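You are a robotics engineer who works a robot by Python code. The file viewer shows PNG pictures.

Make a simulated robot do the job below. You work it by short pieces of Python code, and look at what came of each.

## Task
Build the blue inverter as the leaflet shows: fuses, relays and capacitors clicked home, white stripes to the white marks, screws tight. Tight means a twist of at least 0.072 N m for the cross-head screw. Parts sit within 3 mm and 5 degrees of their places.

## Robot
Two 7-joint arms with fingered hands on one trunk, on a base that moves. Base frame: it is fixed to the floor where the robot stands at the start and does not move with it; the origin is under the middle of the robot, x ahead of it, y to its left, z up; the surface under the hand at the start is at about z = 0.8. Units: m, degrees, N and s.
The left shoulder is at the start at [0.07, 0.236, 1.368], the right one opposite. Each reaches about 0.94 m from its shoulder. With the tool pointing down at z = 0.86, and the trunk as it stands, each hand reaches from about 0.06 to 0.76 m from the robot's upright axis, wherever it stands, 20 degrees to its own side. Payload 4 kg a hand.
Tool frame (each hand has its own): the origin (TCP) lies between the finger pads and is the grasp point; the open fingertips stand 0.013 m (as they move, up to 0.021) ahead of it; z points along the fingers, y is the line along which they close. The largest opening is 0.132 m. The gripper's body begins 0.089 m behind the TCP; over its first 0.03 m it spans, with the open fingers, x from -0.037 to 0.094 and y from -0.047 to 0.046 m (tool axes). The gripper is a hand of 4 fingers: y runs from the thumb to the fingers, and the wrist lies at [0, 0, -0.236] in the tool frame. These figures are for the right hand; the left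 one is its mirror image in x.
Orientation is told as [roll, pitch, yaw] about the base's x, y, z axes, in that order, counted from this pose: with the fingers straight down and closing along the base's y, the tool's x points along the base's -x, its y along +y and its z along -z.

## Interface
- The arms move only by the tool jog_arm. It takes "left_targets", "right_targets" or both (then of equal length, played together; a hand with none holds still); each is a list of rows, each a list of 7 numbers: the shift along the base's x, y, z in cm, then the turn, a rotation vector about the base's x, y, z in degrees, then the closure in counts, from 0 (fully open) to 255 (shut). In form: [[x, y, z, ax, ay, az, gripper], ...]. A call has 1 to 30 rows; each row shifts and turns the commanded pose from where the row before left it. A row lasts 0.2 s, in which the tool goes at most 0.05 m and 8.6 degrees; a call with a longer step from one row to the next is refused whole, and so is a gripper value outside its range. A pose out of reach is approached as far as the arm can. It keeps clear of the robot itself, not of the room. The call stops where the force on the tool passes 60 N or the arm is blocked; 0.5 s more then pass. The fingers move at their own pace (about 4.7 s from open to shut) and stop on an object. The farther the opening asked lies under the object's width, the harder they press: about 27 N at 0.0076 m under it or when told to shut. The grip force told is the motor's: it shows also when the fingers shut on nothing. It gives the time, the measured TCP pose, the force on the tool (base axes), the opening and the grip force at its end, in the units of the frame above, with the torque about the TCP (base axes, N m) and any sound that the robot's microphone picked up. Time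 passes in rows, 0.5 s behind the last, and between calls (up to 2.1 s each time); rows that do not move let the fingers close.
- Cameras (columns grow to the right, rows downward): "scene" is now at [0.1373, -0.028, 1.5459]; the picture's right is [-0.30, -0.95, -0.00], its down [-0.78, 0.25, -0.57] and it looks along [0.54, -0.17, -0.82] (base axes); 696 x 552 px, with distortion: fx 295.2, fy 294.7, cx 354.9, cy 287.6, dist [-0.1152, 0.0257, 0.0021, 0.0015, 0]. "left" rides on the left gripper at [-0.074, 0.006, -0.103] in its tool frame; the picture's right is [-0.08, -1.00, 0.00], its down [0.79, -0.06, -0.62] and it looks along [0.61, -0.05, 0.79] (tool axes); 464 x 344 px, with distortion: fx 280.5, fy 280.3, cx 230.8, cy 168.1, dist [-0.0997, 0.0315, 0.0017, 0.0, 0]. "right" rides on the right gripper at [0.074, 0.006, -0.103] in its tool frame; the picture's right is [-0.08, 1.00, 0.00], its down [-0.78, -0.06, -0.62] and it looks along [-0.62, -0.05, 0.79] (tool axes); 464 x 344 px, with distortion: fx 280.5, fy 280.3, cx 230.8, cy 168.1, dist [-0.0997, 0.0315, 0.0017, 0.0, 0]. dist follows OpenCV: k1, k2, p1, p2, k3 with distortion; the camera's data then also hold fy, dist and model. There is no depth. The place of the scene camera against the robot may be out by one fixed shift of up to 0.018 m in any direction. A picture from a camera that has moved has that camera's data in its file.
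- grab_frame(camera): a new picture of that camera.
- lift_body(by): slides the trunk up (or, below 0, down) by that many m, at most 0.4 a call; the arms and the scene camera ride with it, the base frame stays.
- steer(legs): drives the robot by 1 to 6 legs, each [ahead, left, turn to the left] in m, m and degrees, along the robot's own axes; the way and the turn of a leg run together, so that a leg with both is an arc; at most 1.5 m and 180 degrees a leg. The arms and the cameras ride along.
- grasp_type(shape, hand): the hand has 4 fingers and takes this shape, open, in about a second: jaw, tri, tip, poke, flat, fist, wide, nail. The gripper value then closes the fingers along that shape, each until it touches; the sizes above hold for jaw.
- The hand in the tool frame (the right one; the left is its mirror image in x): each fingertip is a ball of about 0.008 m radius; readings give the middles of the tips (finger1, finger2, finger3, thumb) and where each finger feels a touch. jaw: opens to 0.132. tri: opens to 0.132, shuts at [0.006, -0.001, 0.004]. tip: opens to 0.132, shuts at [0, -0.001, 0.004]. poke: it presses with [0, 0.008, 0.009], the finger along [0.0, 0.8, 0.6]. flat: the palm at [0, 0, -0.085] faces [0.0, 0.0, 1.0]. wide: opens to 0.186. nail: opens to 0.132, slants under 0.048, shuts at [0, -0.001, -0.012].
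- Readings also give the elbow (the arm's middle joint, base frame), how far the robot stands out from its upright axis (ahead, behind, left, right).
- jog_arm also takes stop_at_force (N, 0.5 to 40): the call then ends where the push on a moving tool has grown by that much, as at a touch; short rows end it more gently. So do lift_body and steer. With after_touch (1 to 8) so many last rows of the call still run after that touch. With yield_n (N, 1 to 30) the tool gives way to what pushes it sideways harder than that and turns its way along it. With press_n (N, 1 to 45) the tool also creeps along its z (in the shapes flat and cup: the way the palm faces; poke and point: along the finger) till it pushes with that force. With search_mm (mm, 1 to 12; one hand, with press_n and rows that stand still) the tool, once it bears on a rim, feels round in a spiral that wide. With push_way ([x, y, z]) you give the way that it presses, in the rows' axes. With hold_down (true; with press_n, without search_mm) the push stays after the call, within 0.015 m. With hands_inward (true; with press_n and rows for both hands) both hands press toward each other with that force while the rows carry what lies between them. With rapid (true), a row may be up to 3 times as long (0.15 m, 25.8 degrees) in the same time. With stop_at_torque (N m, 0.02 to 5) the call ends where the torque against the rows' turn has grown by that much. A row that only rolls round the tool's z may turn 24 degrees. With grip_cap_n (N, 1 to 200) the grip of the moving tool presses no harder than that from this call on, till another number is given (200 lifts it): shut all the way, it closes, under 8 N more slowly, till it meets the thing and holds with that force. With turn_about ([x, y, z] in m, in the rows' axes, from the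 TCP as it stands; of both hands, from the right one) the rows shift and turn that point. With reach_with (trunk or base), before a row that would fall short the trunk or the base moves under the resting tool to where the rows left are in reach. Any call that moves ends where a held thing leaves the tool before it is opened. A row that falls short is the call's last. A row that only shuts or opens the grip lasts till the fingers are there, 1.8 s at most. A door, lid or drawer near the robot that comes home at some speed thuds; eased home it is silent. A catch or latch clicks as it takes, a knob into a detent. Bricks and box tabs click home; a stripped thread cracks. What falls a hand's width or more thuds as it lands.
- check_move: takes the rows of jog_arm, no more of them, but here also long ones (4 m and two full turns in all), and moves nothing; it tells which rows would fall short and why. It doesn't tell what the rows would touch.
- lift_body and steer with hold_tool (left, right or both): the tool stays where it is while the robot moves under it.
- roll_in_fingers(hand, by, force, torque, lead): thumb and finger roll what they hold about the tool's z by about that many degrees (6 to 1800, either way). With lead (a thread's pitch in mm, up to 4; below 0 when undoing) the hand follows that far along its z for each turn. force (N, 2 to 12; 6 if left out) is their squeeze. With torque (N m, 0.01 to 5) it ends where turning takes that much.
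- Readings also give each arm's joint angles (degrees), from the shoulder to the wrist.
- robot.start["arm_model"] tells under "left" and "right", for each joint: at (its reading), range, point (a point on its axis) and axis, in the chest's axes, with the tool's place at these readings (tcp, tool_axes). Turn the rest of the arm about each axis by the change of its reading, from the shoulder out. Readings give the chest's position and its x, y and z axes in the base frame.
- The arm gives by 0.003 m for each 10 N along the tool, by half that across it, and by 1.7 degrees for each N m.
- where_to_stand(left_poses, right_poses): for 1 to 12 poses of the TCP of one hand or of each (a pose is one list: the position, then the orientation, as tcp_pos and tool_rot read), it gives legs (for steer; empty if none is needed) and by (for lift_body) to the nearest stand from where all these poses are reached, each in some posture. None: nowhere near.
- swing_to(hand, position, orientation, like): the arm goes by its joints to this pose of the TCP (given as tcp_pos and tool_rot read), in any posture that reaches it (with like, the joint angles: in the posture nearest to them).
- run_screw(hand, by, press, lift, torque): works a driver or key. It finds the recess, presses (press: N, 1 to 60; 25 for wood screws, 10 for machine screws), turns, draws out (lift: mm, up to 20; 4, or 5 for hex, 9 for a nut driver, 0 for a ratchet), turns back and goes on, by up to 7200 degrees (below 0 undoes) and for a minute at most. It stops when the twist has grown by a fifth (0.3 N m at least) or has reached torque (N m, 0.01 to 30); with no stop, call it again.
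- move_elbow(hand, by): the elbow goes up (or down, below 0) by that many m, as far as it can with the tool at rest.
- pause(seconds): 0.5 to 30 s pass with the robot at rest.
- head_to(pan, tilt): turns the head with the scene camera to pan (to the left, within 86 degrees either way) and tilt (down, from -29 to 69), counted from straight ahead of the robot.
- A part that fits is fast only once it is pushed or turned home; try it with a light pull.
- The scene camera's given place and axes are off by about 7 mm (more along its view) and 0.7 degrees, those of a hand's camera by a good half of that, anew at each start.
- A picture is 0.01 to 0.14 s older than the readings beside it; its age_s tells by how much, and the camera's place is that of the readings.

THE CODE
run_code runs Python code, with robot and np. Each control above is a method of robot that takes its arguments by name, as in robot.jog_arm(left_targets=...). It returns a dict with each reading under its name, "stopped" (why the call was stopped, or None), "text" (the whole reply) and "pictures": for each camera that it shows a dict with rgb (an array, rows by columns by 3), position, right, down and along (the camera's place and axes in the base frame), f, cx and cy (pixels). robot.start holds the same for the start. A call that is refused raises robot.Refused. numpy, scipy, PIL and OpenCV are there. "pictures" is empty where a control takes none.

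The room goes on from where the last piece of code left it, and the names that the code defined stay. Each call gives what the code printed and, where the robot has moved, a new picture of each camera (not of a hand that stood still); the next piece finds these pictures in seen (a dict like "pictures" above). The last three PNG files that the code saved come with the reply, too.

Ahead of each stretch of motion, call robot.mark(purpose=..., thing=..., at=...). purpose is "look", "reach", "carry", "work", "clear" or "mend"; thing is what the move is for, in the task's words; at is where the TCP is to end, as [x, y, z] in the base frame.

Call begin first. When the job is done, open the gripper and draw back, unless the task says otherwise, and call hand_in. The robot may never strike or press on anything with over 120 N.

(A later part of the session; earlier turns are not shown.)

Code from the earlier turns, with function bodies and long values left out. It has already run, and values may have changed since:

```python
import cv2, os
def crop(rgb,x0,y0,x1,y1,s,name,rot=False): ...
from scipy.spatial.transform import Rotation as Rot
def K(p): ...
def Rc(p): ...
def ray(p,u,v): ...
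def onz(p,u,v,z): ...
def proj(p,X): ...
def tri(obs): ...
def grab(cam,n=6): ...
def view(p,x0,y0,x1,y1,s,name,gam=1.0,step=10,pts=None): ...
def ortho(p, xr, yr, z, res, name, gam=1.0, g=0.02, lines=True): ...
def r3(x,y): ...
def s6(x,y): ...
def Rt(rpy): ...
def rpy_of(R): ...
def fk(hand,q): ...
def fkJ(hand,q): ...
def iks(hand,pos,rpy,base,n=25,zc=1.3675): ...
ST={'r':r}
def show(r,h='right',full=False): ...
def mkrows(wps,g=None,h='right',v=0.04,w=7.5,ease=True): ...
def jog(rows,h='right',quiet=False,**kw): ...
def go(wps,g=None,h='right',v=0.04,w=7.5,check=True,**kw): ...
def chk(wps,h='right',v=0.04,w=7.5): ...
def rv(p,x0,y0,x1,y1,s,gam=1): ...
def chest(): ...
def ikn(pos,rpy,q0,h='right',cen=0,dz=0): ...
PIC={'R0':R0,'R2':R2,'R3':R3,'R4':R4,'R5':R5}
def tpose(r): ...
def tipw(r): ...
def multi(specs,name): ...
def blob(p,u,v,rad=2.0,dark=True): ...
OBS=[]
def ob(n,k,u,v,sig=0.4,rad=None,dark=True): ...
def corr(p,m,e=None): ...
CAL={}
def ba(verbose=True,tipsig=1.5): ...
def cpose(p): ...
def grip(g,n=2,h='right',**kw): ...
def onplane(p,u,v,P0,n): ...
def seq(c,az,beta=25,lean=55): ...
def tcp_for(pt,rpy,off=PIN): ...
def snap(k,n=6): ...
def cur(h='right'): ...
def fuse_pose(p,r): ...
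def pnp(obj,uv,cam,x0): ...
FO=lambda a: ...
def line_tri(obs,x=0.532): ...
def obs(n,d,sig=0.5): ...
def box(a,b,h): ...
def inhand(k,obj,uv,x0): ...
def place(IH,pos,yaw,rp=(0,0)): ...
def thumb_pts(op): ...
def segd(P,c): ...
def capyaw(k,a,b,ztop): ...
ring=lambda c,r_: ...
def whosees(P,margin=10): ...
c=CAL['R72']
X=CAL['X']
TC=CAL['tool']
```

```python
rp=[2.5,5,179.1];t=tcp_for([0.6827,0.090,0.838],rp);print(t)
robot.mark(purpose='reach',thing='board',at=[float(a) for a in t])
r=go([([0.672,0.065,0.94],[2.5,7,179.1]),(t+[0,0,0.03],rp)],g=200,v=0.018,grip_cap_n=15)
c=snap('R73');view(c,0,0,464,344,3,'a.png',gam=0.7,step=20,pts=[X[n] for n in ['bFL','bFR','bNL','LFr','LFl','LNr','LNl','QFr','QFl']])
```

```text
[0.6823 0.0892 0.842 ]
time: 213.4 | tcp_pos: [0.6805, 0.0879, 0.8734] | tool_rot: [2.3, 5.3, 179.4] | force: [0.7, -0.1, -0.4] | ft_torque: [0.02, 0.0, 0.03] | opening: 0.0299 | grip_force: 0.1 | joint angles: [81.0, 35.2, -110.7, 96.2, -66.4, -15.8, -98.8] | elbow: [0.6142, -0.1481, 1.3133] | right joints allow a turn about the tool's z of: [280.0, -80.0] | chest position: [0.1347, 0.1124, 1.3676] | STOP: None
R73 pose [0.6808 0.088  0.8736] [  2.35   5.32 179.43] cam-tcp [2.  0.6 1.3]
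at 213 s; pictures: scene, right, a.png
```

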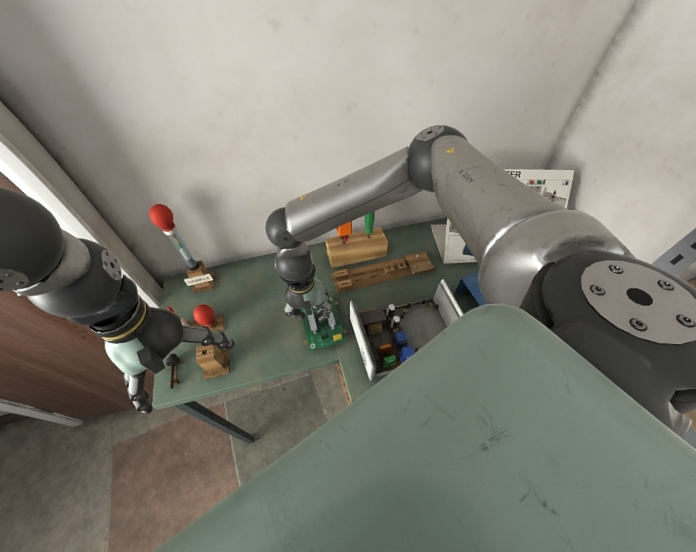

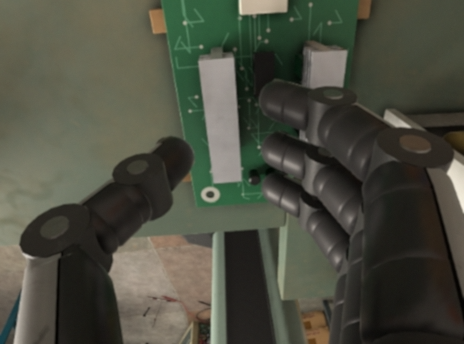

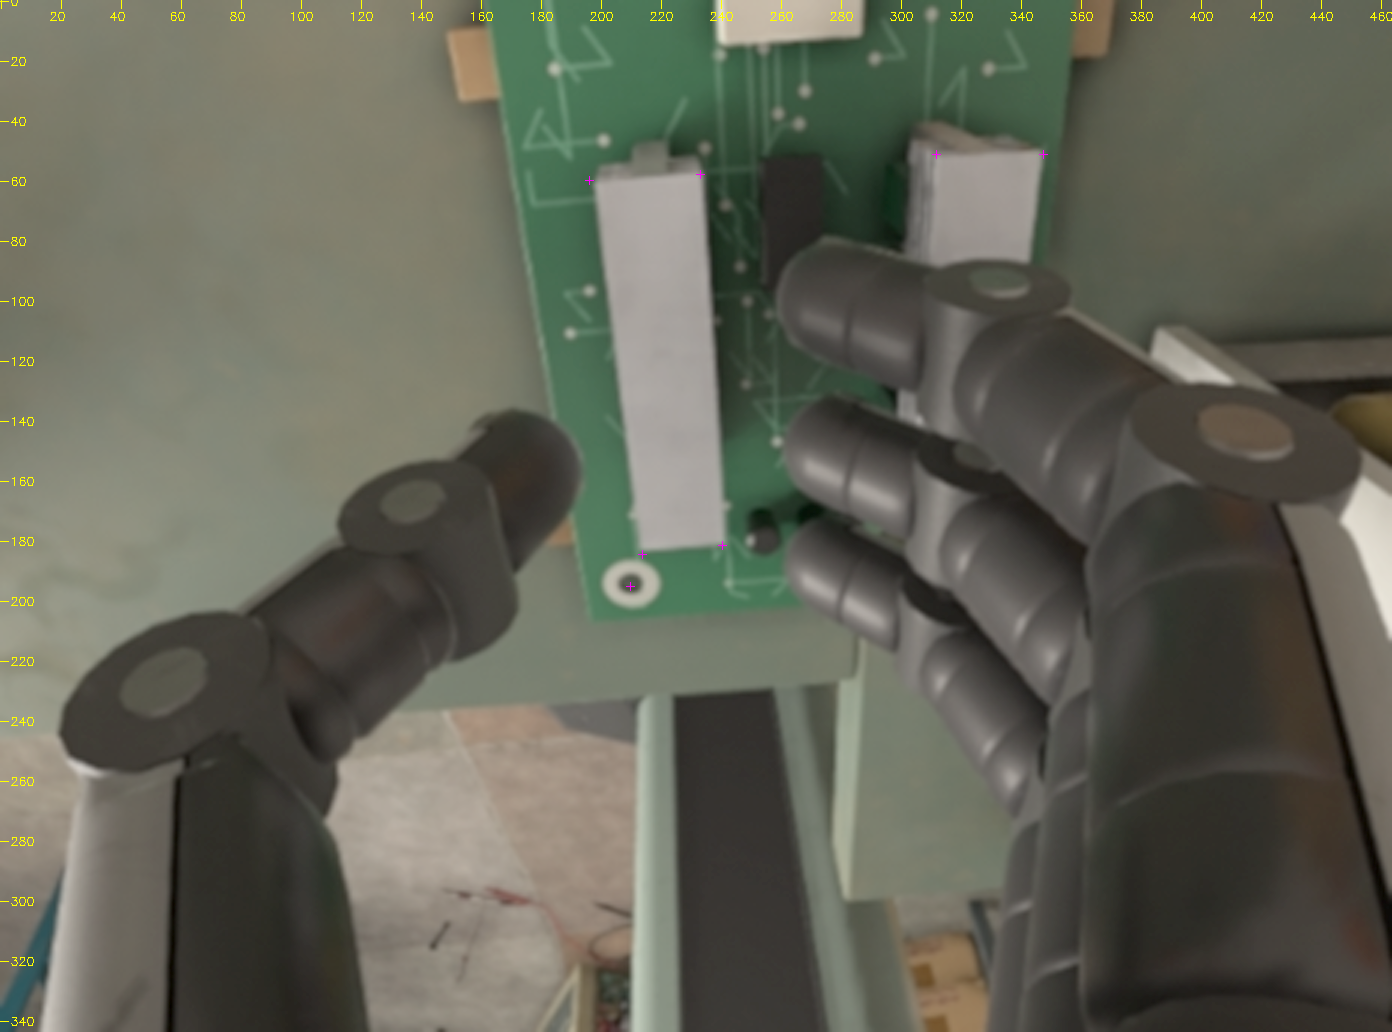

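```python
print(ST['r']['right_fingertips'])
for n,(u,v,x) in {'f1 j1':(332.5,94,0.0335),'f1 j2':(415,143,0.0345),'th j1':(137,167,0.0105),'th j2':(54,226.5,0.012),'f1 j1 L':(308,96,0.033),'f1 j1 R':(356.5,96,0.033),'f1tip':(277,99,0.023)}.items(): print(n,onplane(TC,u,v,[x,0,0],[1,0,0]))
obs('LFl',{'R73':(197.8,59.3)});obs('LFr',{'R73':(233.6,56.8)});obs('LNl',{'R73':(213,183)});obs('LNr',{'R73':(241,180.6)});obs('QFl',{'R73':(311.3,51)});obs('QFr',{'R73':(347.3,49.5)})
ob('bNL','R73',209.8,194,0.3,rad=4)
obs('Wl',{'R73':(239,15),'R8':(165.5,108.3)});obs('Wr',{'R73':(286.7,11.7),'R8':(157.3,85.5)})
ba(False);X=CAL['X'];TC=CAL['tool']
for n in ['bFL','bFR','bNL','LFr','LFl','LNr','LNl','QFr','QFl','Wl','Wr']: print(n,X[n],CAL['sd'][n].round(1))
c=corr(PIC['R73'],CAL['m']['R'])
Lc=[onz(c,u,v,0.8462) for u,v in [(197.8,59.3),(233.6,56.8),(213,183),(241,180.6)]];print(np.array(Lc),np.mean(Lc,0))
```

```text
[[0.0232, 0.0221, 0.005], [0.0, 0.0232, 0.0053], [-0.0231, 0.0229, 0.0051], [0.0007, -0.0241, 0.0031]]
f1 j1 [ 0.0335  0.0358 -0.0162]
f1 j2 [ 0.0345  0.0454 -0.0469]
th j1 [ 0.0105 -0.0323 -0.0167]
th j2 [ 0.012  -0.0498 -0.0455]
f1 j1 L [ 0.033   0.0283 -0.0155]
f1 j1 R [ 0.033   0.043  -0.0175]
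f1tip [0.023  0.0217 0.0057]
mount R [ 1.3 -0.2  6.8] [-0.33 -0.25 -0.02] sd [0.2 0.3 0.3] [0.06 0.06 0.05]  S [ 2.5  5.4 -5. ] [-0.06 -0.05  0.48]
bFL [0.7511 0.1034 0.8119] [0.3 0.3 0.5]
bFR [0.7497 0.0225 0.8119] [0.5 0.4 0.9]
bNL [0.6151 0.1057 0.8124] [0.3 0.3 0.5]
LFr [0.7167 0.0809 0.8464] [0.3 0.3 0.6]
LFl [0.7174 0.097  0.8469] [0.3 0.4 0.7]
LNr [0.6481 0.0825 0.8456] [0.4 0.4 0.7]
LNl [0.6489 0.0985 0.8465] [0.4 0.4 0.7]
QFr [0.7156 0.0287 0.846 ] [0.3 0.3 0.6]
QFl [0.7165 0.0456 0.8466] [0.3 0.3 0.6]
Wl [0.7322 0.0754 0.8175] [0.3 0.3 1.2]
Wr [0.7317 0.0508 0.818 ] [0.3 0.3 1. ]
[[0.7175 0.097  0.8462]
 [0.717  0.0809 0.8462]
 [0.6492 0.0985 0.8462]
 [0.649  0.0824 0.8462]] [0.6832 0.0897 0.8462]
at 213 s; pictures: none, as the robot has not moved
```

```python
rp=[2.5,5,178.8];t=tcp_for([0.683,0.0897,0.838],rp,off=np.array([0,-0.0006,0.0042]))
r=go([(t,rp)],v=0.012,stop_at_force=6)
if not r['stopped']:
    c0=snap('R74')
    r=grip(255,3,grip_cap_n=15);print(r['right_fingertips'])
c=snap('R75');view(c,0,0,464,344,3,'a.png',gam=0.7,step=20,pts=[X[n] for n in ['bNL','LFr','LFl','LNr','LNl','QFr','QFl','Wl','Wr']])
```

```text
time: 215.1 | tcp_pos: [0.6831, 0.0913, 0.8425] | tool_rot: [2.5, 5.2, 179.0] | force: [0.2, -0.1, -0.2] | ft_torque: [-0.02, 0.01, -0.02] | opening: 0.0299 | grip_force: 0.0 | joint angles: [77.7, 33.3, -111.6, 91.4, -63.1, -16.6, -101.1] | elbow: [0.6128, -0.141, 1.2943] | right joints allow a turn about the tool's z of: [280.0, -80.0] | chest position: [0.1347, 0.1125, 1.3676] | STOP: None
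R74 pose [0.6832 0.0913 0.8426] [  2.46   5.24 179.03] cam-tcp [ 0.3 -0.   0.8]
time: 217.0 | tcp_pos: [0.6831, 0.0912, 0.8423] | tool_rot: [2.5, 5.2, 179.0] | force: [0.4, 0.9, 0.4] | mean force: [0.05, -0.27, 0.15] | ft_torque: [-0.04, 0.01, 0.04] | opening: 0.0127 | grip_force: 14.5 | touch: [[0.022, 0.0063, 0.004], [-0.0005, 0.0062, 0.0056], [-0.0233, 0.0061, 0.0052], [0.0, -0.0103, 0.0022]] | joint angles: [77.7, 33.3, -111.6, 91.4, -63.1, -16.6, -101.1] | elbow: [0.6128, -0.141, 1.2943] | right joints allow a turn about the tool's z of: [280.0, -80.0] | chest position: [0.1348, 0.1125, 1.3676] | STOP: None
[[0.0225, 0.0129, 0.0057], [-0.0003, 0.0122, 0.0051], [-0.0235, 0.0116, 0.0054], [-0.0007, -0.0173, 0.0035]]
R75 pose [0.6831 0.0912 0.8424] [  2.46   5.23 179.02] cam-tcp [ 0.3 -0.1  0.9]
at 217 s; pictures: scene, right, a.png
```

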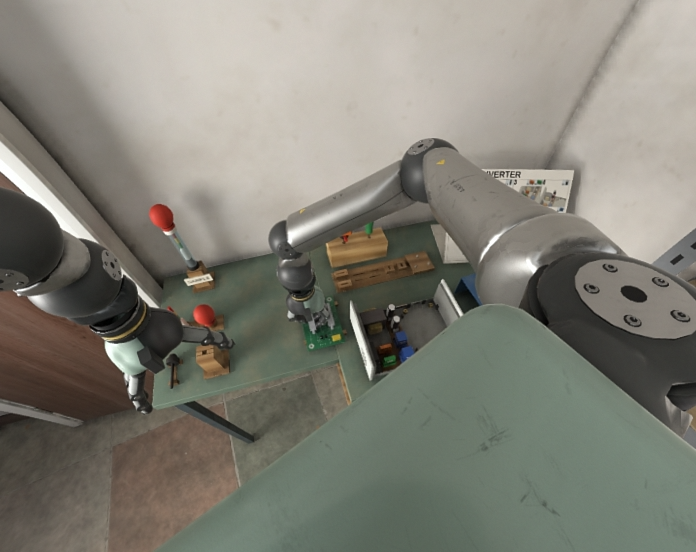

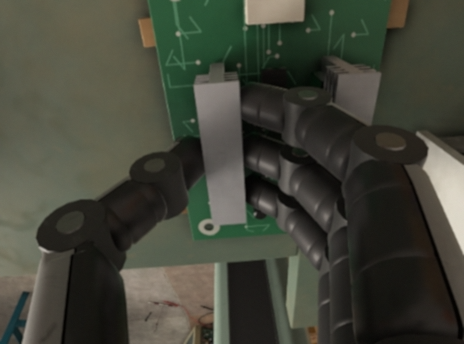

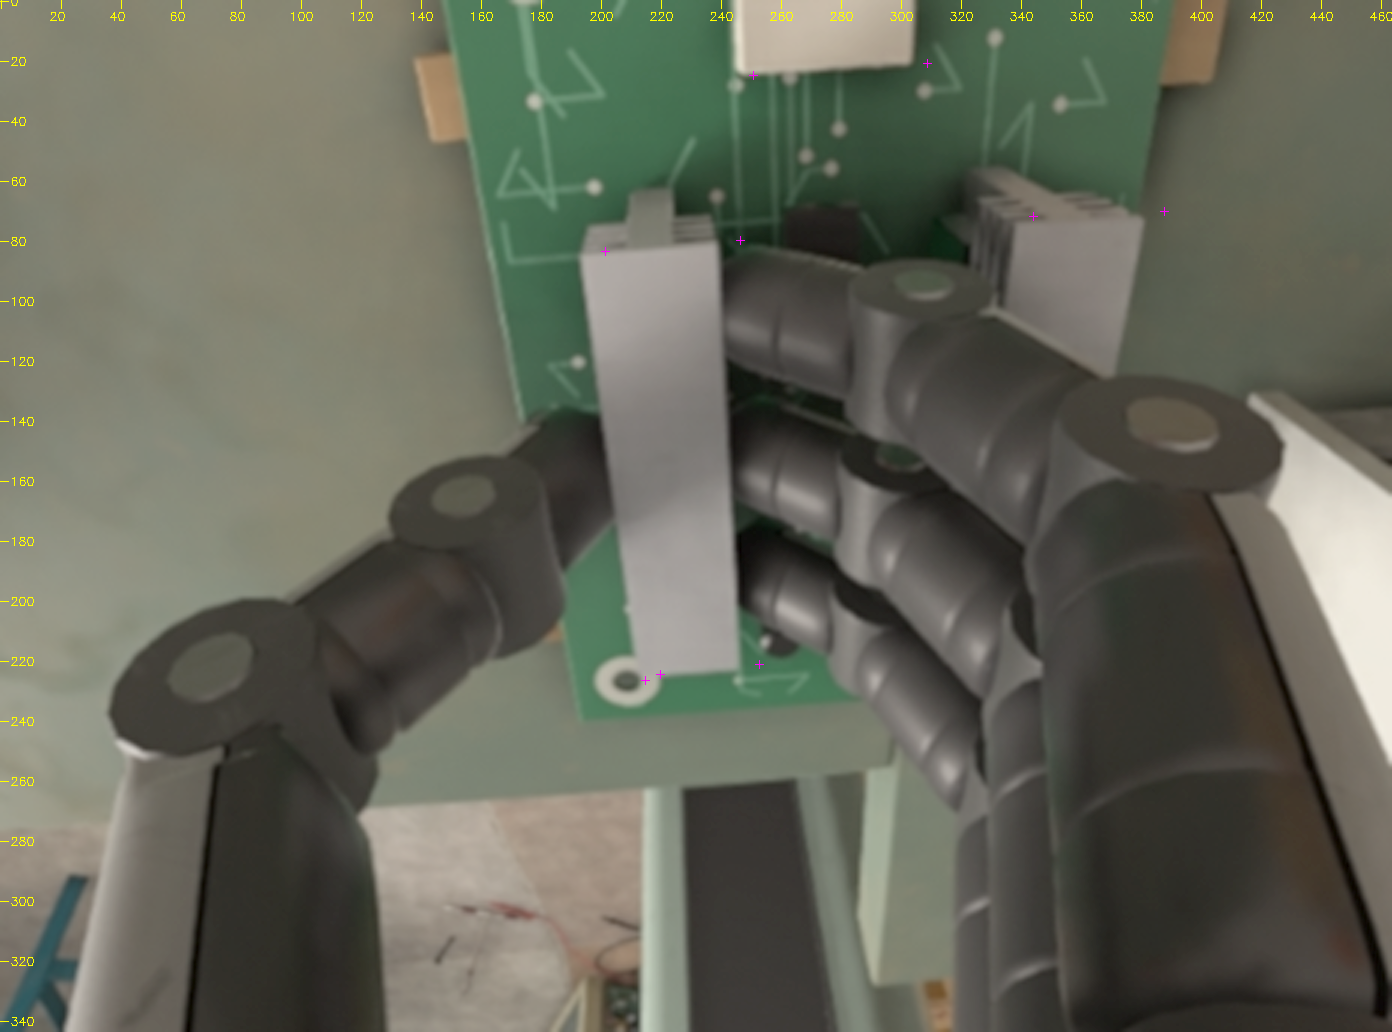

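```python
c3=CAL['R73']
dots73=[(184.5,22.5),(201,46.5),(234.5,49),(268,30),(259,37.5),(266,41),(291,19),(329,22.5),(310,4.5)]
dots75=[(177.7,33.5),(197.7,62),(238.5,65),(279.3,42.7),(268.3,51.5),(276.7,55.7),(307.7,30),(353,34.3),(331.3,12)]
Pw=[onz(c3,*blob(PIC['R73'],u,v,2.5,False),0.8121) for u,v in dots73]+[X['bNL']]+[onz(c3,u,v,0.8463) for u,v in [(197.8,59.3),(233.6,56.8),(213,183),(241,180.6),(311.3,51),(347.3,49.5)]]
yb=np.arctan2(*(X['bFL']-X['bNL'])[[1,0]]);Rb=Rot.from_euler('z',yb).as_matrix();Ob=(X['bFL']+X['bNL'])/2;Ob[2]=0.8121
BM=(np.array(Pw)-Ob)@Rb;print(np.degrees(yb),BM[9:])
def boarduv(k,prev,kprev):
    a=cv2.cvtColor(PIC[kprev]['rgb'],cv2.COLOR_RGB2GRAY);b=cv2.cvtColor(PIC[k]['rgb'],cv2.COLOR_RGB2GRAY)
    n,st,er=cv2.calcOpticalFlowPyrLK(a,b,np.float32(prev).reshape(-1,1,2),None,winSize=(11,11),maxLevel=1);n=n.reshape(-1,2).astype(float)
    for i in range(9): n[i]=blob(PIC[k],*n[i],2.8,False)
    n[9]=blob(PIC[k],*n[9],4,True);return n
uv75=np.array([blob(PIC['R75'],u,v,2.8,False) for u,v in dots75]+[blob(PIC['R75'],208.6,226.5,4,True)]+[(193.3,84.3),(239.3,80.3),(213,225),(246,222.3),(337.3,73.3),(380.3,71.7)])
IH=inhand('R75',BM,uv75,[*Ob,0,0,-1])
robot.mark(purpose='carry',thing='board',at=[0.569,-0.188,0.856])
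p,R=cur();r=go([(p+[0,0,0.05],None)],v=0.012);print(r['right_fingertips'])
c=snap('R76');uv76=boarduv('R76',uv75,'R75');print((uv76-uv75).round(1).tolist());IH=inhand('R76',BM,uv76,[*(Ob+[0,0,.05]),0,0,-1])
p,R=cpose(PIC['R76']);view(c,0,0,464,344,3,'a.png',gam=0.7,step=20,pts=(BM@IH[1].T+IH[0])@R.T+p)
```

```text
-0.962945138489877 [[-0.068  -0.      0.0003]
 [ 0.0342 -0.0069  0.0342]
 [ 0.034  -0.023   0.0342]
 [-0.0342 -0.0066  0.0342]
 [-0.0341 -0.0227  0.0342]
 [ 0.0341 -0.0584  0.0342]
 [ 0.0339 -0.0752  0.0342]]
R75 obj [0.6836 0.1076 0.8126] [ 0.1 -0.2 -1.5] rms 0.29 in tool [-0.0026 -0.0177  0.029 ]
time: 218.7 | tcp_pos: [0.6837, 0.0907, 0.8921] | tool_rot: [2.8, 4.9, 178.5] | force: [0.5, 0.2, -1.6] | ft_torque: [0.03, -0.02, 0.02] | opening: 0.0125 | grip_force: 14.9 | touch: [[0.0233, 0.0073, 0.0039], [0.0, 0.0062, 0.005], [-0.0223, 0.0063, 0.0045], [-0.0001, -0.0104, 0.0043]] | joint angles: [83.1, 35.1, -110.3, 96.9, -68.5, -13.8, -96.9] | elbow: [0.6159, -0.1496, 1.3236] | right joints allow a turn about the tool's z of: [270.0, -90.0] | chest position: [0.1348, 0.1123, 1.3678] | STOP: None
[[0.0225, 0.0129, 0.0057], [-0.0003, 0.0122, 0.0051], [-0.0235, 0.0116, 0.0054], [0.0, -0.0162, 0.0023]]
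R76 pose [0.6838 0.0907 0.892 ] [  2.77   4.89 178.52] cam-tcp [ 0.6 -0.3 -0.9]
[[-3.5, 0.1], [-3.1, 0.1], [-3.1, -0.4], [-3.9, -0.8], [-3.6, -0.8], [-3.8, -1.0], [-4.9, -1.0], [-6.6, -1.5], [-5.9, -0.8], [-2.1, 0.5], [2.1, -0.3], [2.0, -0.5], [-2.3, 0.3], [0.3, -1.2], [-1.2, -2.6], [15.8, -67.8]]
R76 obj [0.6841 0.1062 0.8657] [1.6 5.5 0.9] rms 10.4 in tool [-0.0024 -0.0168  0.0254]
at 219 s; pictures: scene, right, a.png
```

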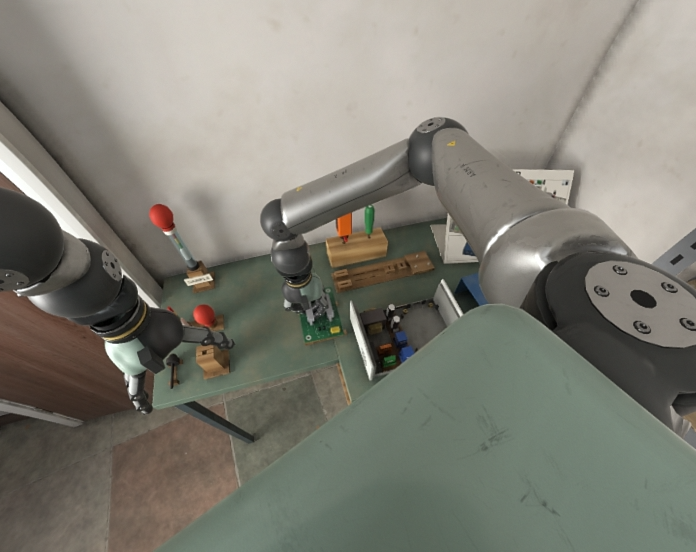

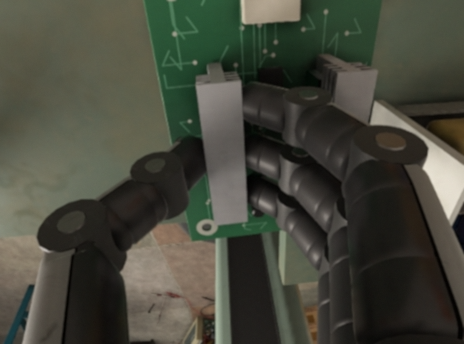

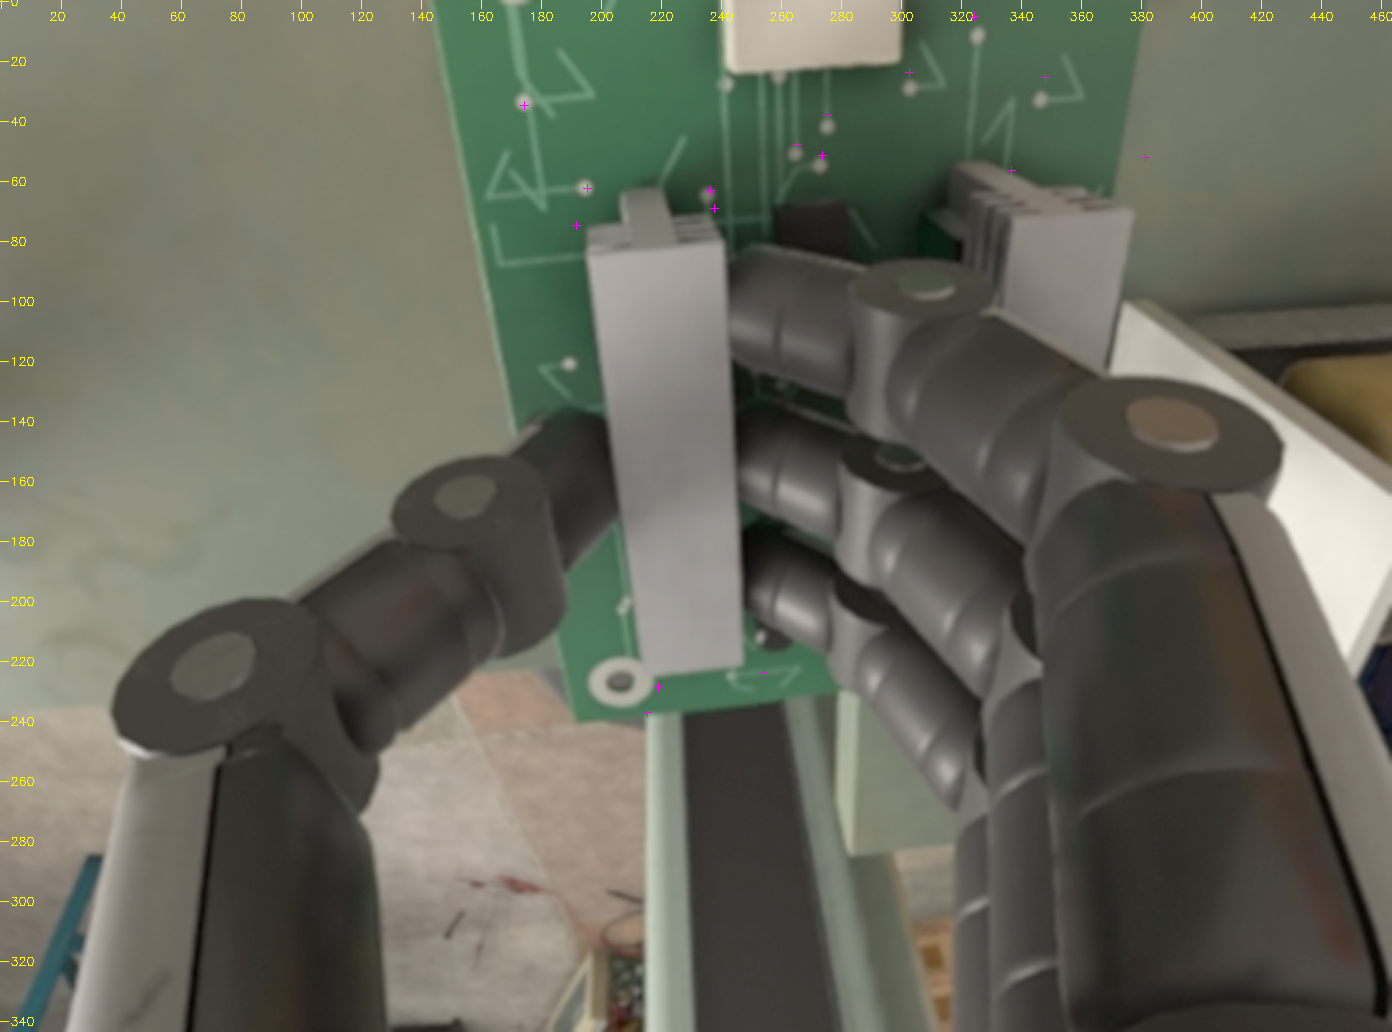

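```python
uv76[12]=(214.3,225);uv76[13]=(247.3,221.5);uv76[14]=(336.3,71.7);uv76[15]=(377.3,69.5)
IH=inhand('R76',BM,uv76,[*(Ob+[0,0,.05]),0,0,-1])
SB=(X['stFL']+X['stNL'])/2;SB[2]=0.8256;yc=np.degrees(np.arctan2(*(X['stFL']-X['stNL'])[[1,0]]));print(SB,yc)
t,R=place(IH,SB,-1.75);print(t,rpy_of(R))
```

```text
R76 obj [0.6845 0.1083 0.863 ] [ 3.5 -0.2 -2.1] rms 0.22 in tool [-0.0022 -0.019   0.028 ]
[ 0.5689 -0.1723  0.8256] -1.8349661869122413
[ 0.5684 -0.1882  0.8556] [  6.2457   4.6726 179.1868]
at 219 s; pictures: none, as the robot has not moved
```

```python
c=CAL['R72'];print(onz(c,425,14,0.812),onz(c,416,72,0.812),onz(c,431,47,0.833),onz(c,422,47,0.827))
p0,R0_=cur()
r=go([([0.680,0.086,0.945],R),([0.66,0.03,0.967],R),([0.59,-0.15,0.955],R),(t+[0.001,0.002,0.06],R),(t+[0,0,0.022],R)],v=0.025);print(r['right_fingertips'])
c=snap('R77');s=snap('S77');uv77=boarduv('R77',uv76,'R76');print((uv77-uv76).round(1).tolist())
p,Rr=cpose(PIC['R77']);view(c,0,0,464,344,3,'a.png',gam=0.7,step=20,pts=(BM@IH[1].T+IH[0])@Rr.T+p)
```

```text
[ 0.6509 -0.2749  0.812 ] [ 0.6029 -0.274   0.812 ] [ 0.6257 -0.2697  0.833 ] [ 0.6257 -0.2661  0.827 ]
time: 222.6 | tcp_pos: [0.5678, -0.1886, 0.8773] | tool_rot: [6.2, 4.6, 179.3] | force: [-0.2, -0.1, -2.2] | ft_torque: [0.03, -0.01, -0.01] | opening: 0.0126 | grip_force: 14.6 | touch: [[0.0229, 0.0078, 0.0037], [0.0001, 0.0058, 0.0048], [-0.023, 0.0065, 0.0045], [0.0004, -0.0102, 0.0038]] | joint angles: [84.2, 82.3, -123.5, 123.6, -59.0, -28.6, -122.8] | elbow: [0.4582, -0.3802, 1.3456] | right joints allow a turn about the tool's z of: [290.0, -50.0] | chest position: [0.1359, 0.1101, 1.3682] | STOP: None
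[[0.0225, 0.0129, 0.0057], [-0.0003, 0.0122, 0.0051], [-0.0232, 0.0111, 0.0046], [0.0, -0.0162, 0.0023]]
R77 pose [ 0.568  -0.189   0.8774] [  6.23   4.58 179.31] cam-tcp [ 1.4 -2.6  0.7]
[[1.2, -0.1], [1.0, 0.1], [0.9, 0.6], [1.0, 1.1], [0.9, 0.9], [0.9, 1.0], [1.1, 1.5], [1.0, 2.1], [1.2, 1.6], [-1.1, 0.8], [0.8, 1.0], [0.0, 0.1], [-1.0, 0.6], [-1.3, 0.7], [-0.1, 2.0], [-1.0, 3.0]]
at 223 s; pictures: scene, right, a.png
```

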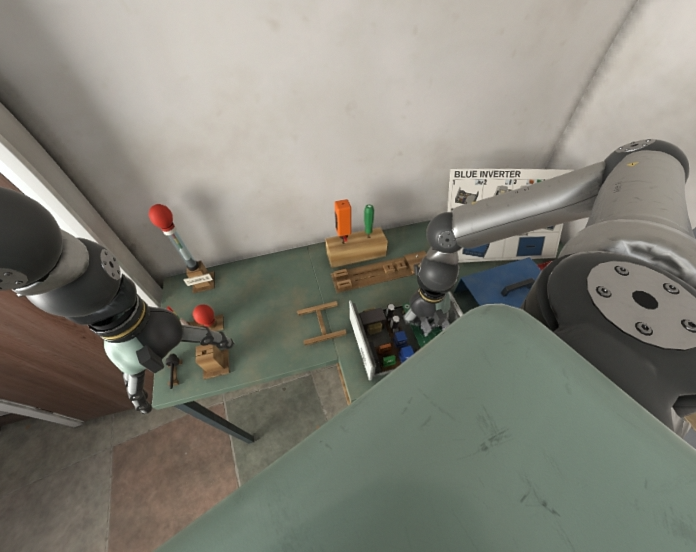

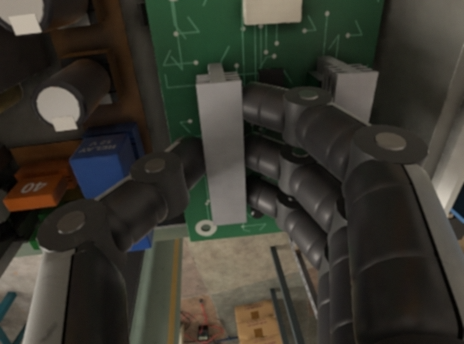

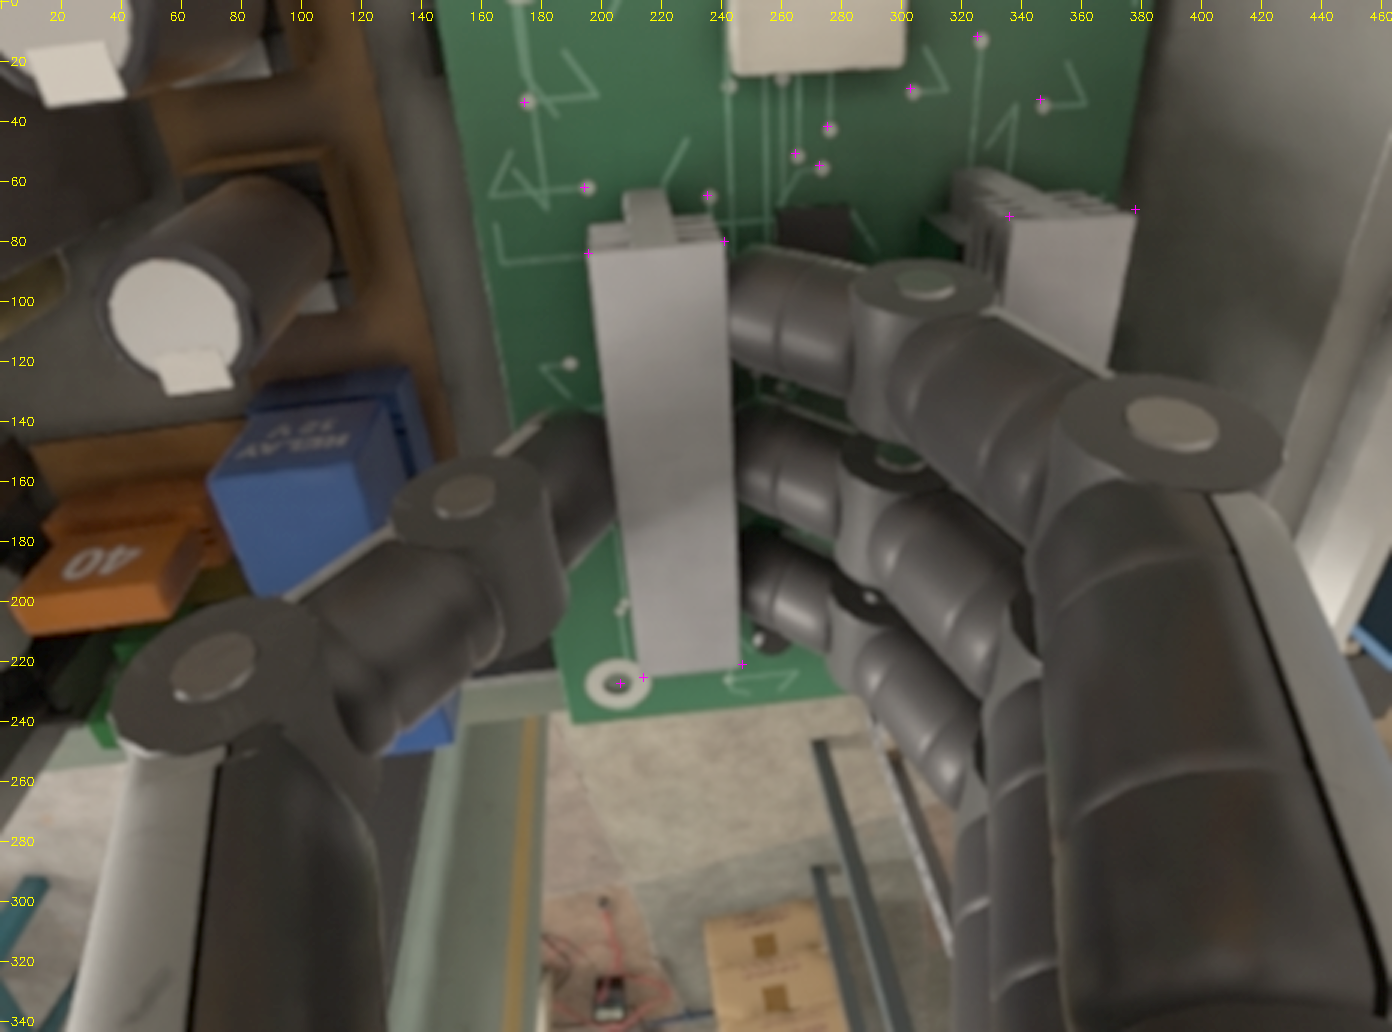

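```python
IH=inhand('R77',BM,uv77,[*(SB+[0,0,.02]),0,0,-1])
multi([(CAL['R72'],180,55,290,225,6,0.7),(CAL['R77'],0,0,170,260,4,0.7)],'a.png')
```

```text
R77 obj [ 0.5682 -0.1731  0.8472] [-0.4  0.2 -2.2] rms 0.51 in tool [-0.0024 -0.0191  0.0282]
at 223 s; pictures: a.png
```

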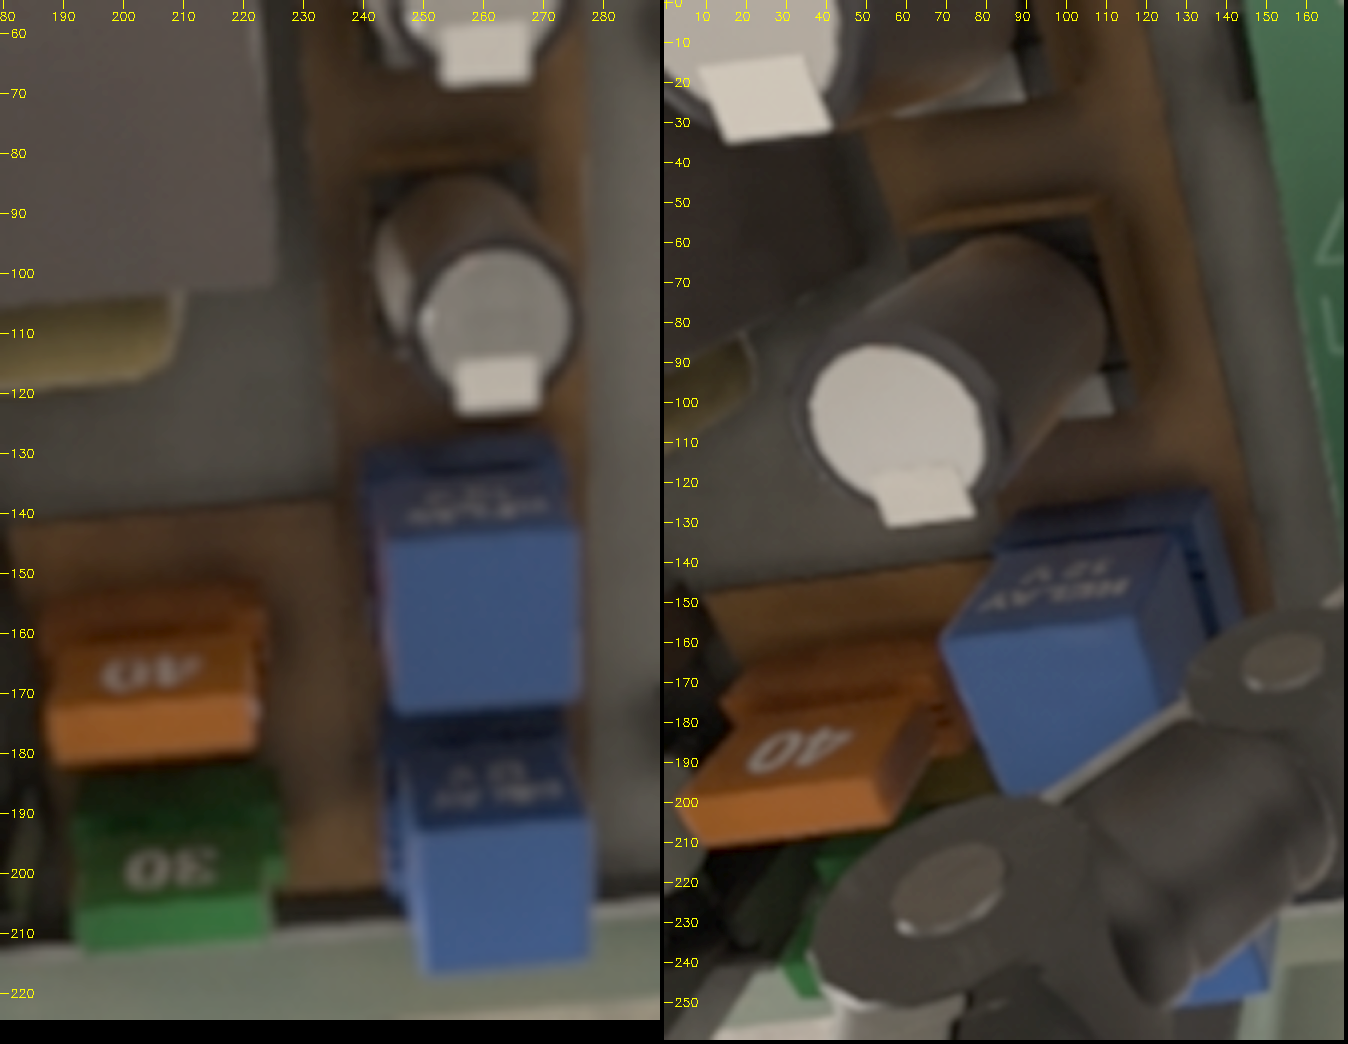

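```python
obs('c1l',{'R72':(253,69.2),'R77':(15,35.7)});obs('c1r',{'R72':(268,68.3),'R77':(41.6,32.3)})
obs('c2l',{'R72':(255.2,123.6),'R77':(55,131.5),'R71':(208,80.3),'R68':(209.6,80.2),'R67':(208.2,73.6)});obs('c2r',{'R72':(269.5,122.7),'R77':(77.5,128.8),'R71':(238.8,78),'R68':(237.6,78),'R67':(232.8,71)})
obs('r2FL',{'R72':(243.8,144.3),'R77':(68.7,159.3),'R71':(193.4,135.6)});obs('r2FR',{'R72':(275.8,141.8),'R77':(117.3,153.3),'R71':(258.8,130.2)})
obs('r1NR',{'R72':(277.8,214.3),'R77':(150.3,247.7)})
obs('s2FR',{'R72':(272.5,129.3),'R77':(137,128),'R71':(256.5,111.5)})
obs('oNR',{}) 
obs('f2NR',{'R72':(222,179.3),'R77':(55.7,205.5)});obs('f2NL',{'R72':(188.7,182.3),'R77':(9,211.5)})
ba(False);X=CAL['X'];TC=CAL['tool']
for n in ['c1l','c1r','c2l','c2r','r2FL','r2FR','r1NR','s2FR','f2NR','f2NL','stFL','stNL']: print(n,X[n],CAL['sd'][n].round(1))
for k in ['R72','R77']: print(k,(np.array(CAL[k]['position'])-corr(PIC[k],CAL['m']['R'])['position'])*1000,[(o[0],(proj(CAL[k],[X[o[0]]])[0]-o[2:4]).round(1).tolist()) for o in OBS if o[1]==k and o[0] in X])
x,e=pnp(BM,uv77,CAL['R77'],[*(SB+[0,0,.02]),0,0,-1]);print(x,e)
SB=(X['stFL']+X['stNL'])/2;print(SB,np.degrees(np.arctan2(*(X['stFL']-X['stNL'])[[1,0]])),(SB-x[:3])*1000)
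```

```text
mount R [ 1.3 -0.3  6.8] [-0.33 -0.25 -0.02] sd [0.2 0.3 0.3] [0.06 0.06 0.05]  S [ 2.5  5.4 -5. ] [-0.05 -0.06  0.48]
c1l [ 0.6255 -0.1206  0.8707] [0.3 0.4 1. ]
c1r [ 0.6252 -0.1305  0.8714] [0.3 0.3 1. ]
c2l [ 0.588  -0.1197  0.8709] [0.3 0.3 1. ]
c2r [ 0.5877 -0.1294  0.871 ] [0.3 0.2 0.9]
r2FL [ 0.5659 -0.1099  0.854 ] [0.5 0.3 1.2]
r2FR [ 0.5655 -0.1358  0.8552] [0.5 0.3 1.1]
r1NR [ 0.4962 -0.1346  0.8554] [1.1 0.4 1.3]
s2FR [ 0.5645 -0.139   0.8208] [0.5 0.3 1.6]
f2NR [ 0.5361 -0.0886  0.8513] [0.7 0.6 1.2]
f2NL [ 0.5364 -0.0597  0.851 ] [0.7 0.7 1.2]
stFL [ 0.6367 -0.1746  0.8238] [0.3 0.3 0.7]
stNL [ 0.501  -0.1702  0.8238] [0.3 0.3 0.6]
R72 [-0.6446  0.0791 -0.0504] [('stFL', [-0.4, 0.0]), ('stFR', [0.2, -0.0]), ('stNL', [-0.2, 0.0]), ('bNL', [0.2, 0.2]), ('QNr', [0.0, 0.0]), ('QNl', [0.1, 0.3]), ('c1l', [-0.0, 0.0]), ('c1r', [0.0, -0.1]), ('c2l', [0.8, -0.3]), ('c2r', [-0.1, -0.4]), ('r2FL', [-0.2, 0.8]), ('r2FR', [0.2, 0.7]), ('r1NR', [-0.1, -0.2]), ('s2FR', [0.6, 0.6]), ('f2NR', [-0.1, -0.4]), ('f2NL', [-0.1, -0.2])]
R77 [-0.3521 -0.2667  0.1397] [('c1l', [-0.0, -0.0]), ('c1r', [0.0, 0.1]), ('c2l', [0.1, -0.0]), ('c2r', [-0.0, 0.1]), ('r2FL', [-0.0, -0.1]), ('r2FR', [0.3, 0.4]), ('r1NR', [0.1, 0.1]), ('s2FR', [-0.4, -1.5]), ('f2NR', [0.1, 0.3]), ('f2NL', [0.1, 0.1])]
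[ 0.5679 -0.1734  0.8473 -0.39    0.1816 -2.1846] 0.51
[ 0.5688 -0.1724  0.8238] -1.8586742967893912 [  0.9353   0.9849 -23.5368]
at 223 s; pictures: none, as the robot has not moved
```

```python
rows=[[0.047,0.05,-0.35,0.15,0,0.18,255]]*2+[[0,0,-0.3,0,0,0,255]]*3+[[0,0,-0.15,0,0,0,255]]*7
r=jog(rows,stop_at_force=3.5)
c=snap('R78');uv78=boarduv('R78',uv77,'R77');x,e=pnp(BM[:15],uv78[:15],c,[*SB,0,0,-1]);print(x,e,(x[:3]-SB)*1000)
view(c,0,0,464,344,3,'a.png',gam=0.7,step=20)
```

```text
time: 225.2 | tcp_pos: [0.5688, -0.1882, 0.8569] | tool_rot: [5.7, 4.7, 179.7] | force: [-1.6, -0.6, -0.8] | ft_torque: [0.04, 0.01, 0.0] | opening: 0.0126 | grip_force: 15.0 | touch: [[0.0229, 0.0067, 0.0043], [0.0003, 0.0059, 0.0038], [-0.0234, 0.0057, 0.0041], [-0.0008, -0.0099, 0.0045]] | joint angles: [81.0, 80.5, -124.5, 120.7, -53.4, -29.1, -125.6] | elbow: [0.4684, -0.3798, 1.3365] | right joints allow a turn about the tool's z of: [290.0, -50.0] | chest position: [0.1349, 0.111, 1.3677] | stopped in row 11 (right hand): the force on the tool changed by as much as was asked; the commanded pose now lies on the row's line, as far along as the tool got | STOP: stopped in row 11 (right hand): the force on the tool changed by as much as was asked; the commanded pose now lies on the row's line, as far along as the tool got
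R78 pose [ 0.5688 -0.1883  0.8568] [  5.6    4.7  179.72] cam-tcp [ 0.2 -0.7 -0.5]
[ 0.5692 -0.1722  0.8269  0.1023 -0.207  -1.7822] 0.29 [0.3932 0.2142 3.1373]
at 225 s; pictures: scene, right, a.png
```

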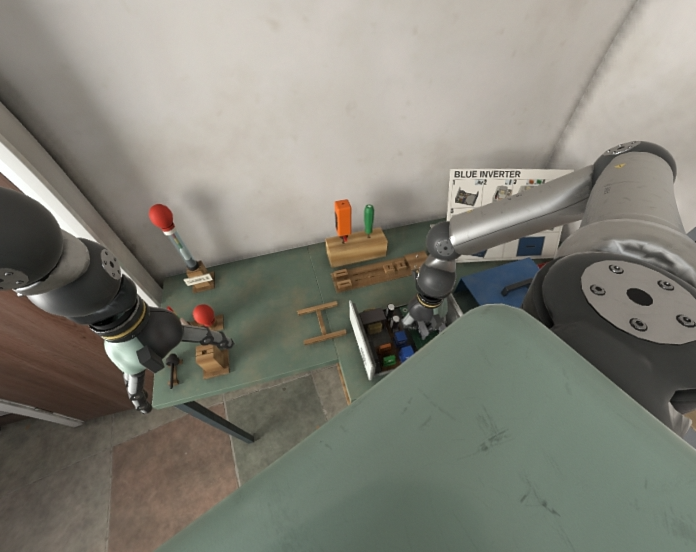

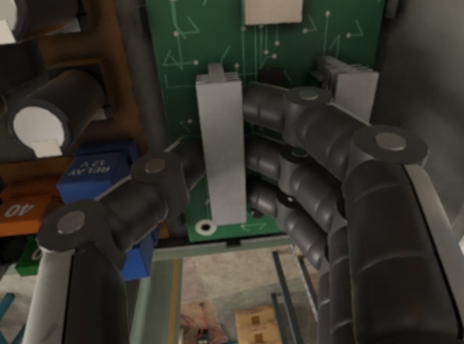

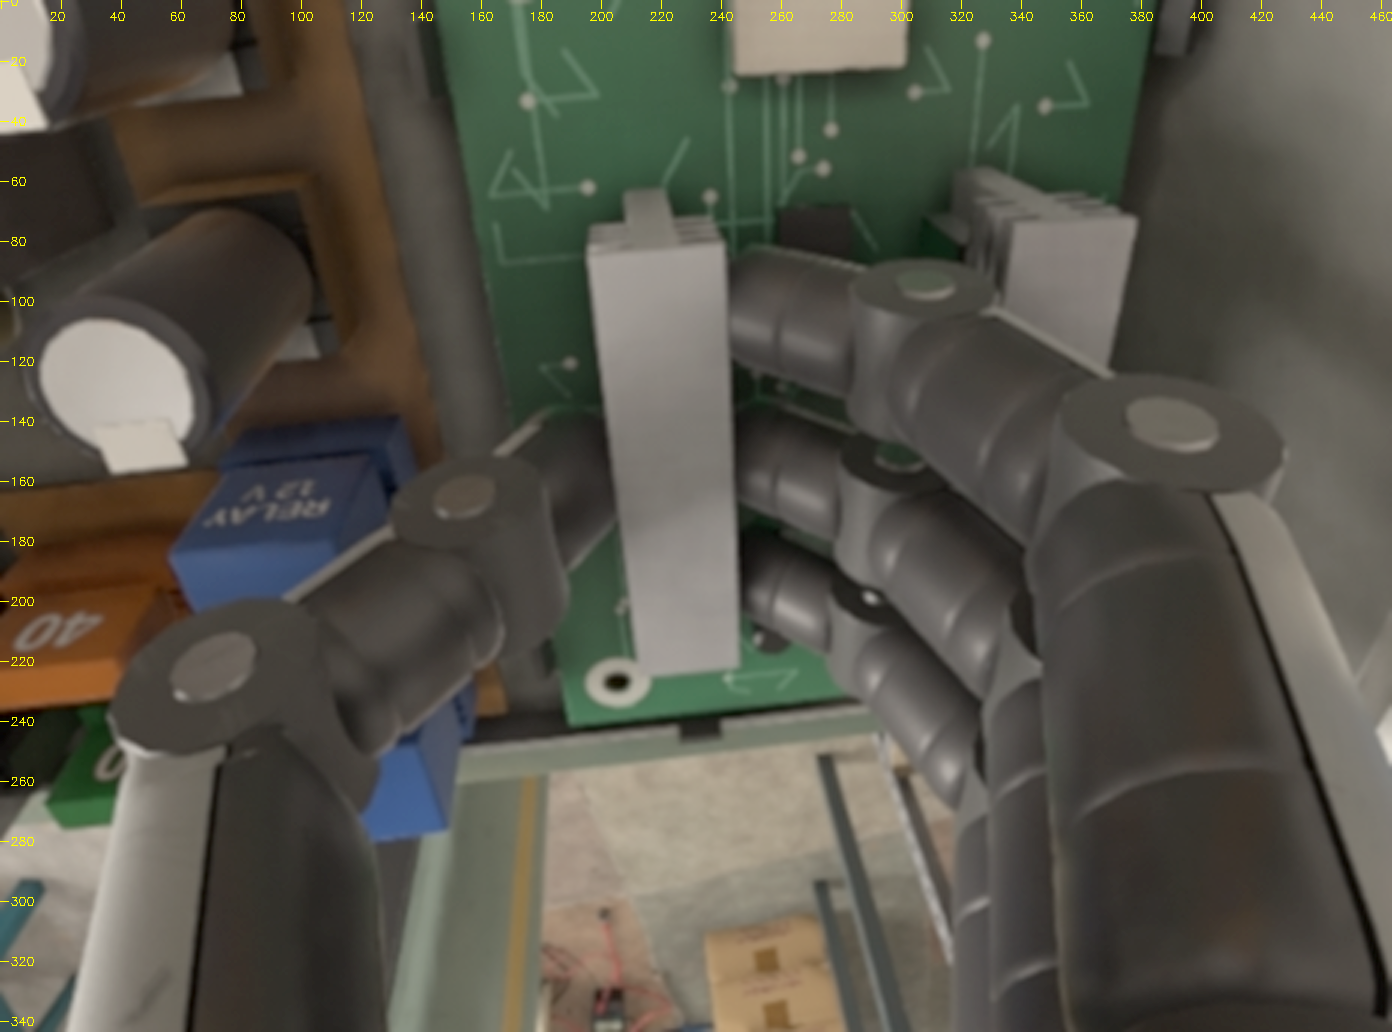

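```python
r=grip(255,5,press_n=5,push_way=[0,0,-1])
c=snap('R79');uv79=boarduv('R79',uv78,'R78');x,e=pnp(BM[:15],uv79[:15],c,[*SB,0,0,-1]);print(x,e,(x[:3]-SB)*1000)
multi([(c,160,195,300,260,8,0.7),(c,120,0,200,60,8,0.6),(c,350,0,430,60,8,0.6)],'a.png')
```

```text
time: 226.4 | tcp_pos: [0.5687, -0.1882, 0.8567] | tool_rot: [5.7, 4.8, 179.7] | force: [-0.6, 0.1, 2.5] | mean force: [-1.29, -0.09, 2.24] | ft_torque: [0.04, -0.07, 0.04] | opening: 0.0128 | grip_force: 15.1 | touch: [[0.0231, 0.0072, 0.0034], [-0.0004, 0.0062, 0.0041], [-0.0234, 0.0056, 0.0045], [0.0002, -0.0098, 0.0032]] | joint angles: [80.9, 80.4, -124.4, 120.6, -53.3, -29.1, -125.7] | elbow: [0.4684, -0.3798, 1.3365] | right joints allow a turn about the tool's z of: [300.0, -50.0] | chest position: [0.1344, 0.1113, 1.3677] | STOP: None
R79 pose [ 0.5687 -0.1883  0.8566] [  5.6    4.78 179.72] cam-tcp [ 0.3 -0.7 -0.4]
[ 0.5691 -0.1722  0.8269  0.0802 -0.1891 -1.7768] 0.34 [0.3241 0.2145 3.1167]
at 226 s; pictures: scene, a.png
```

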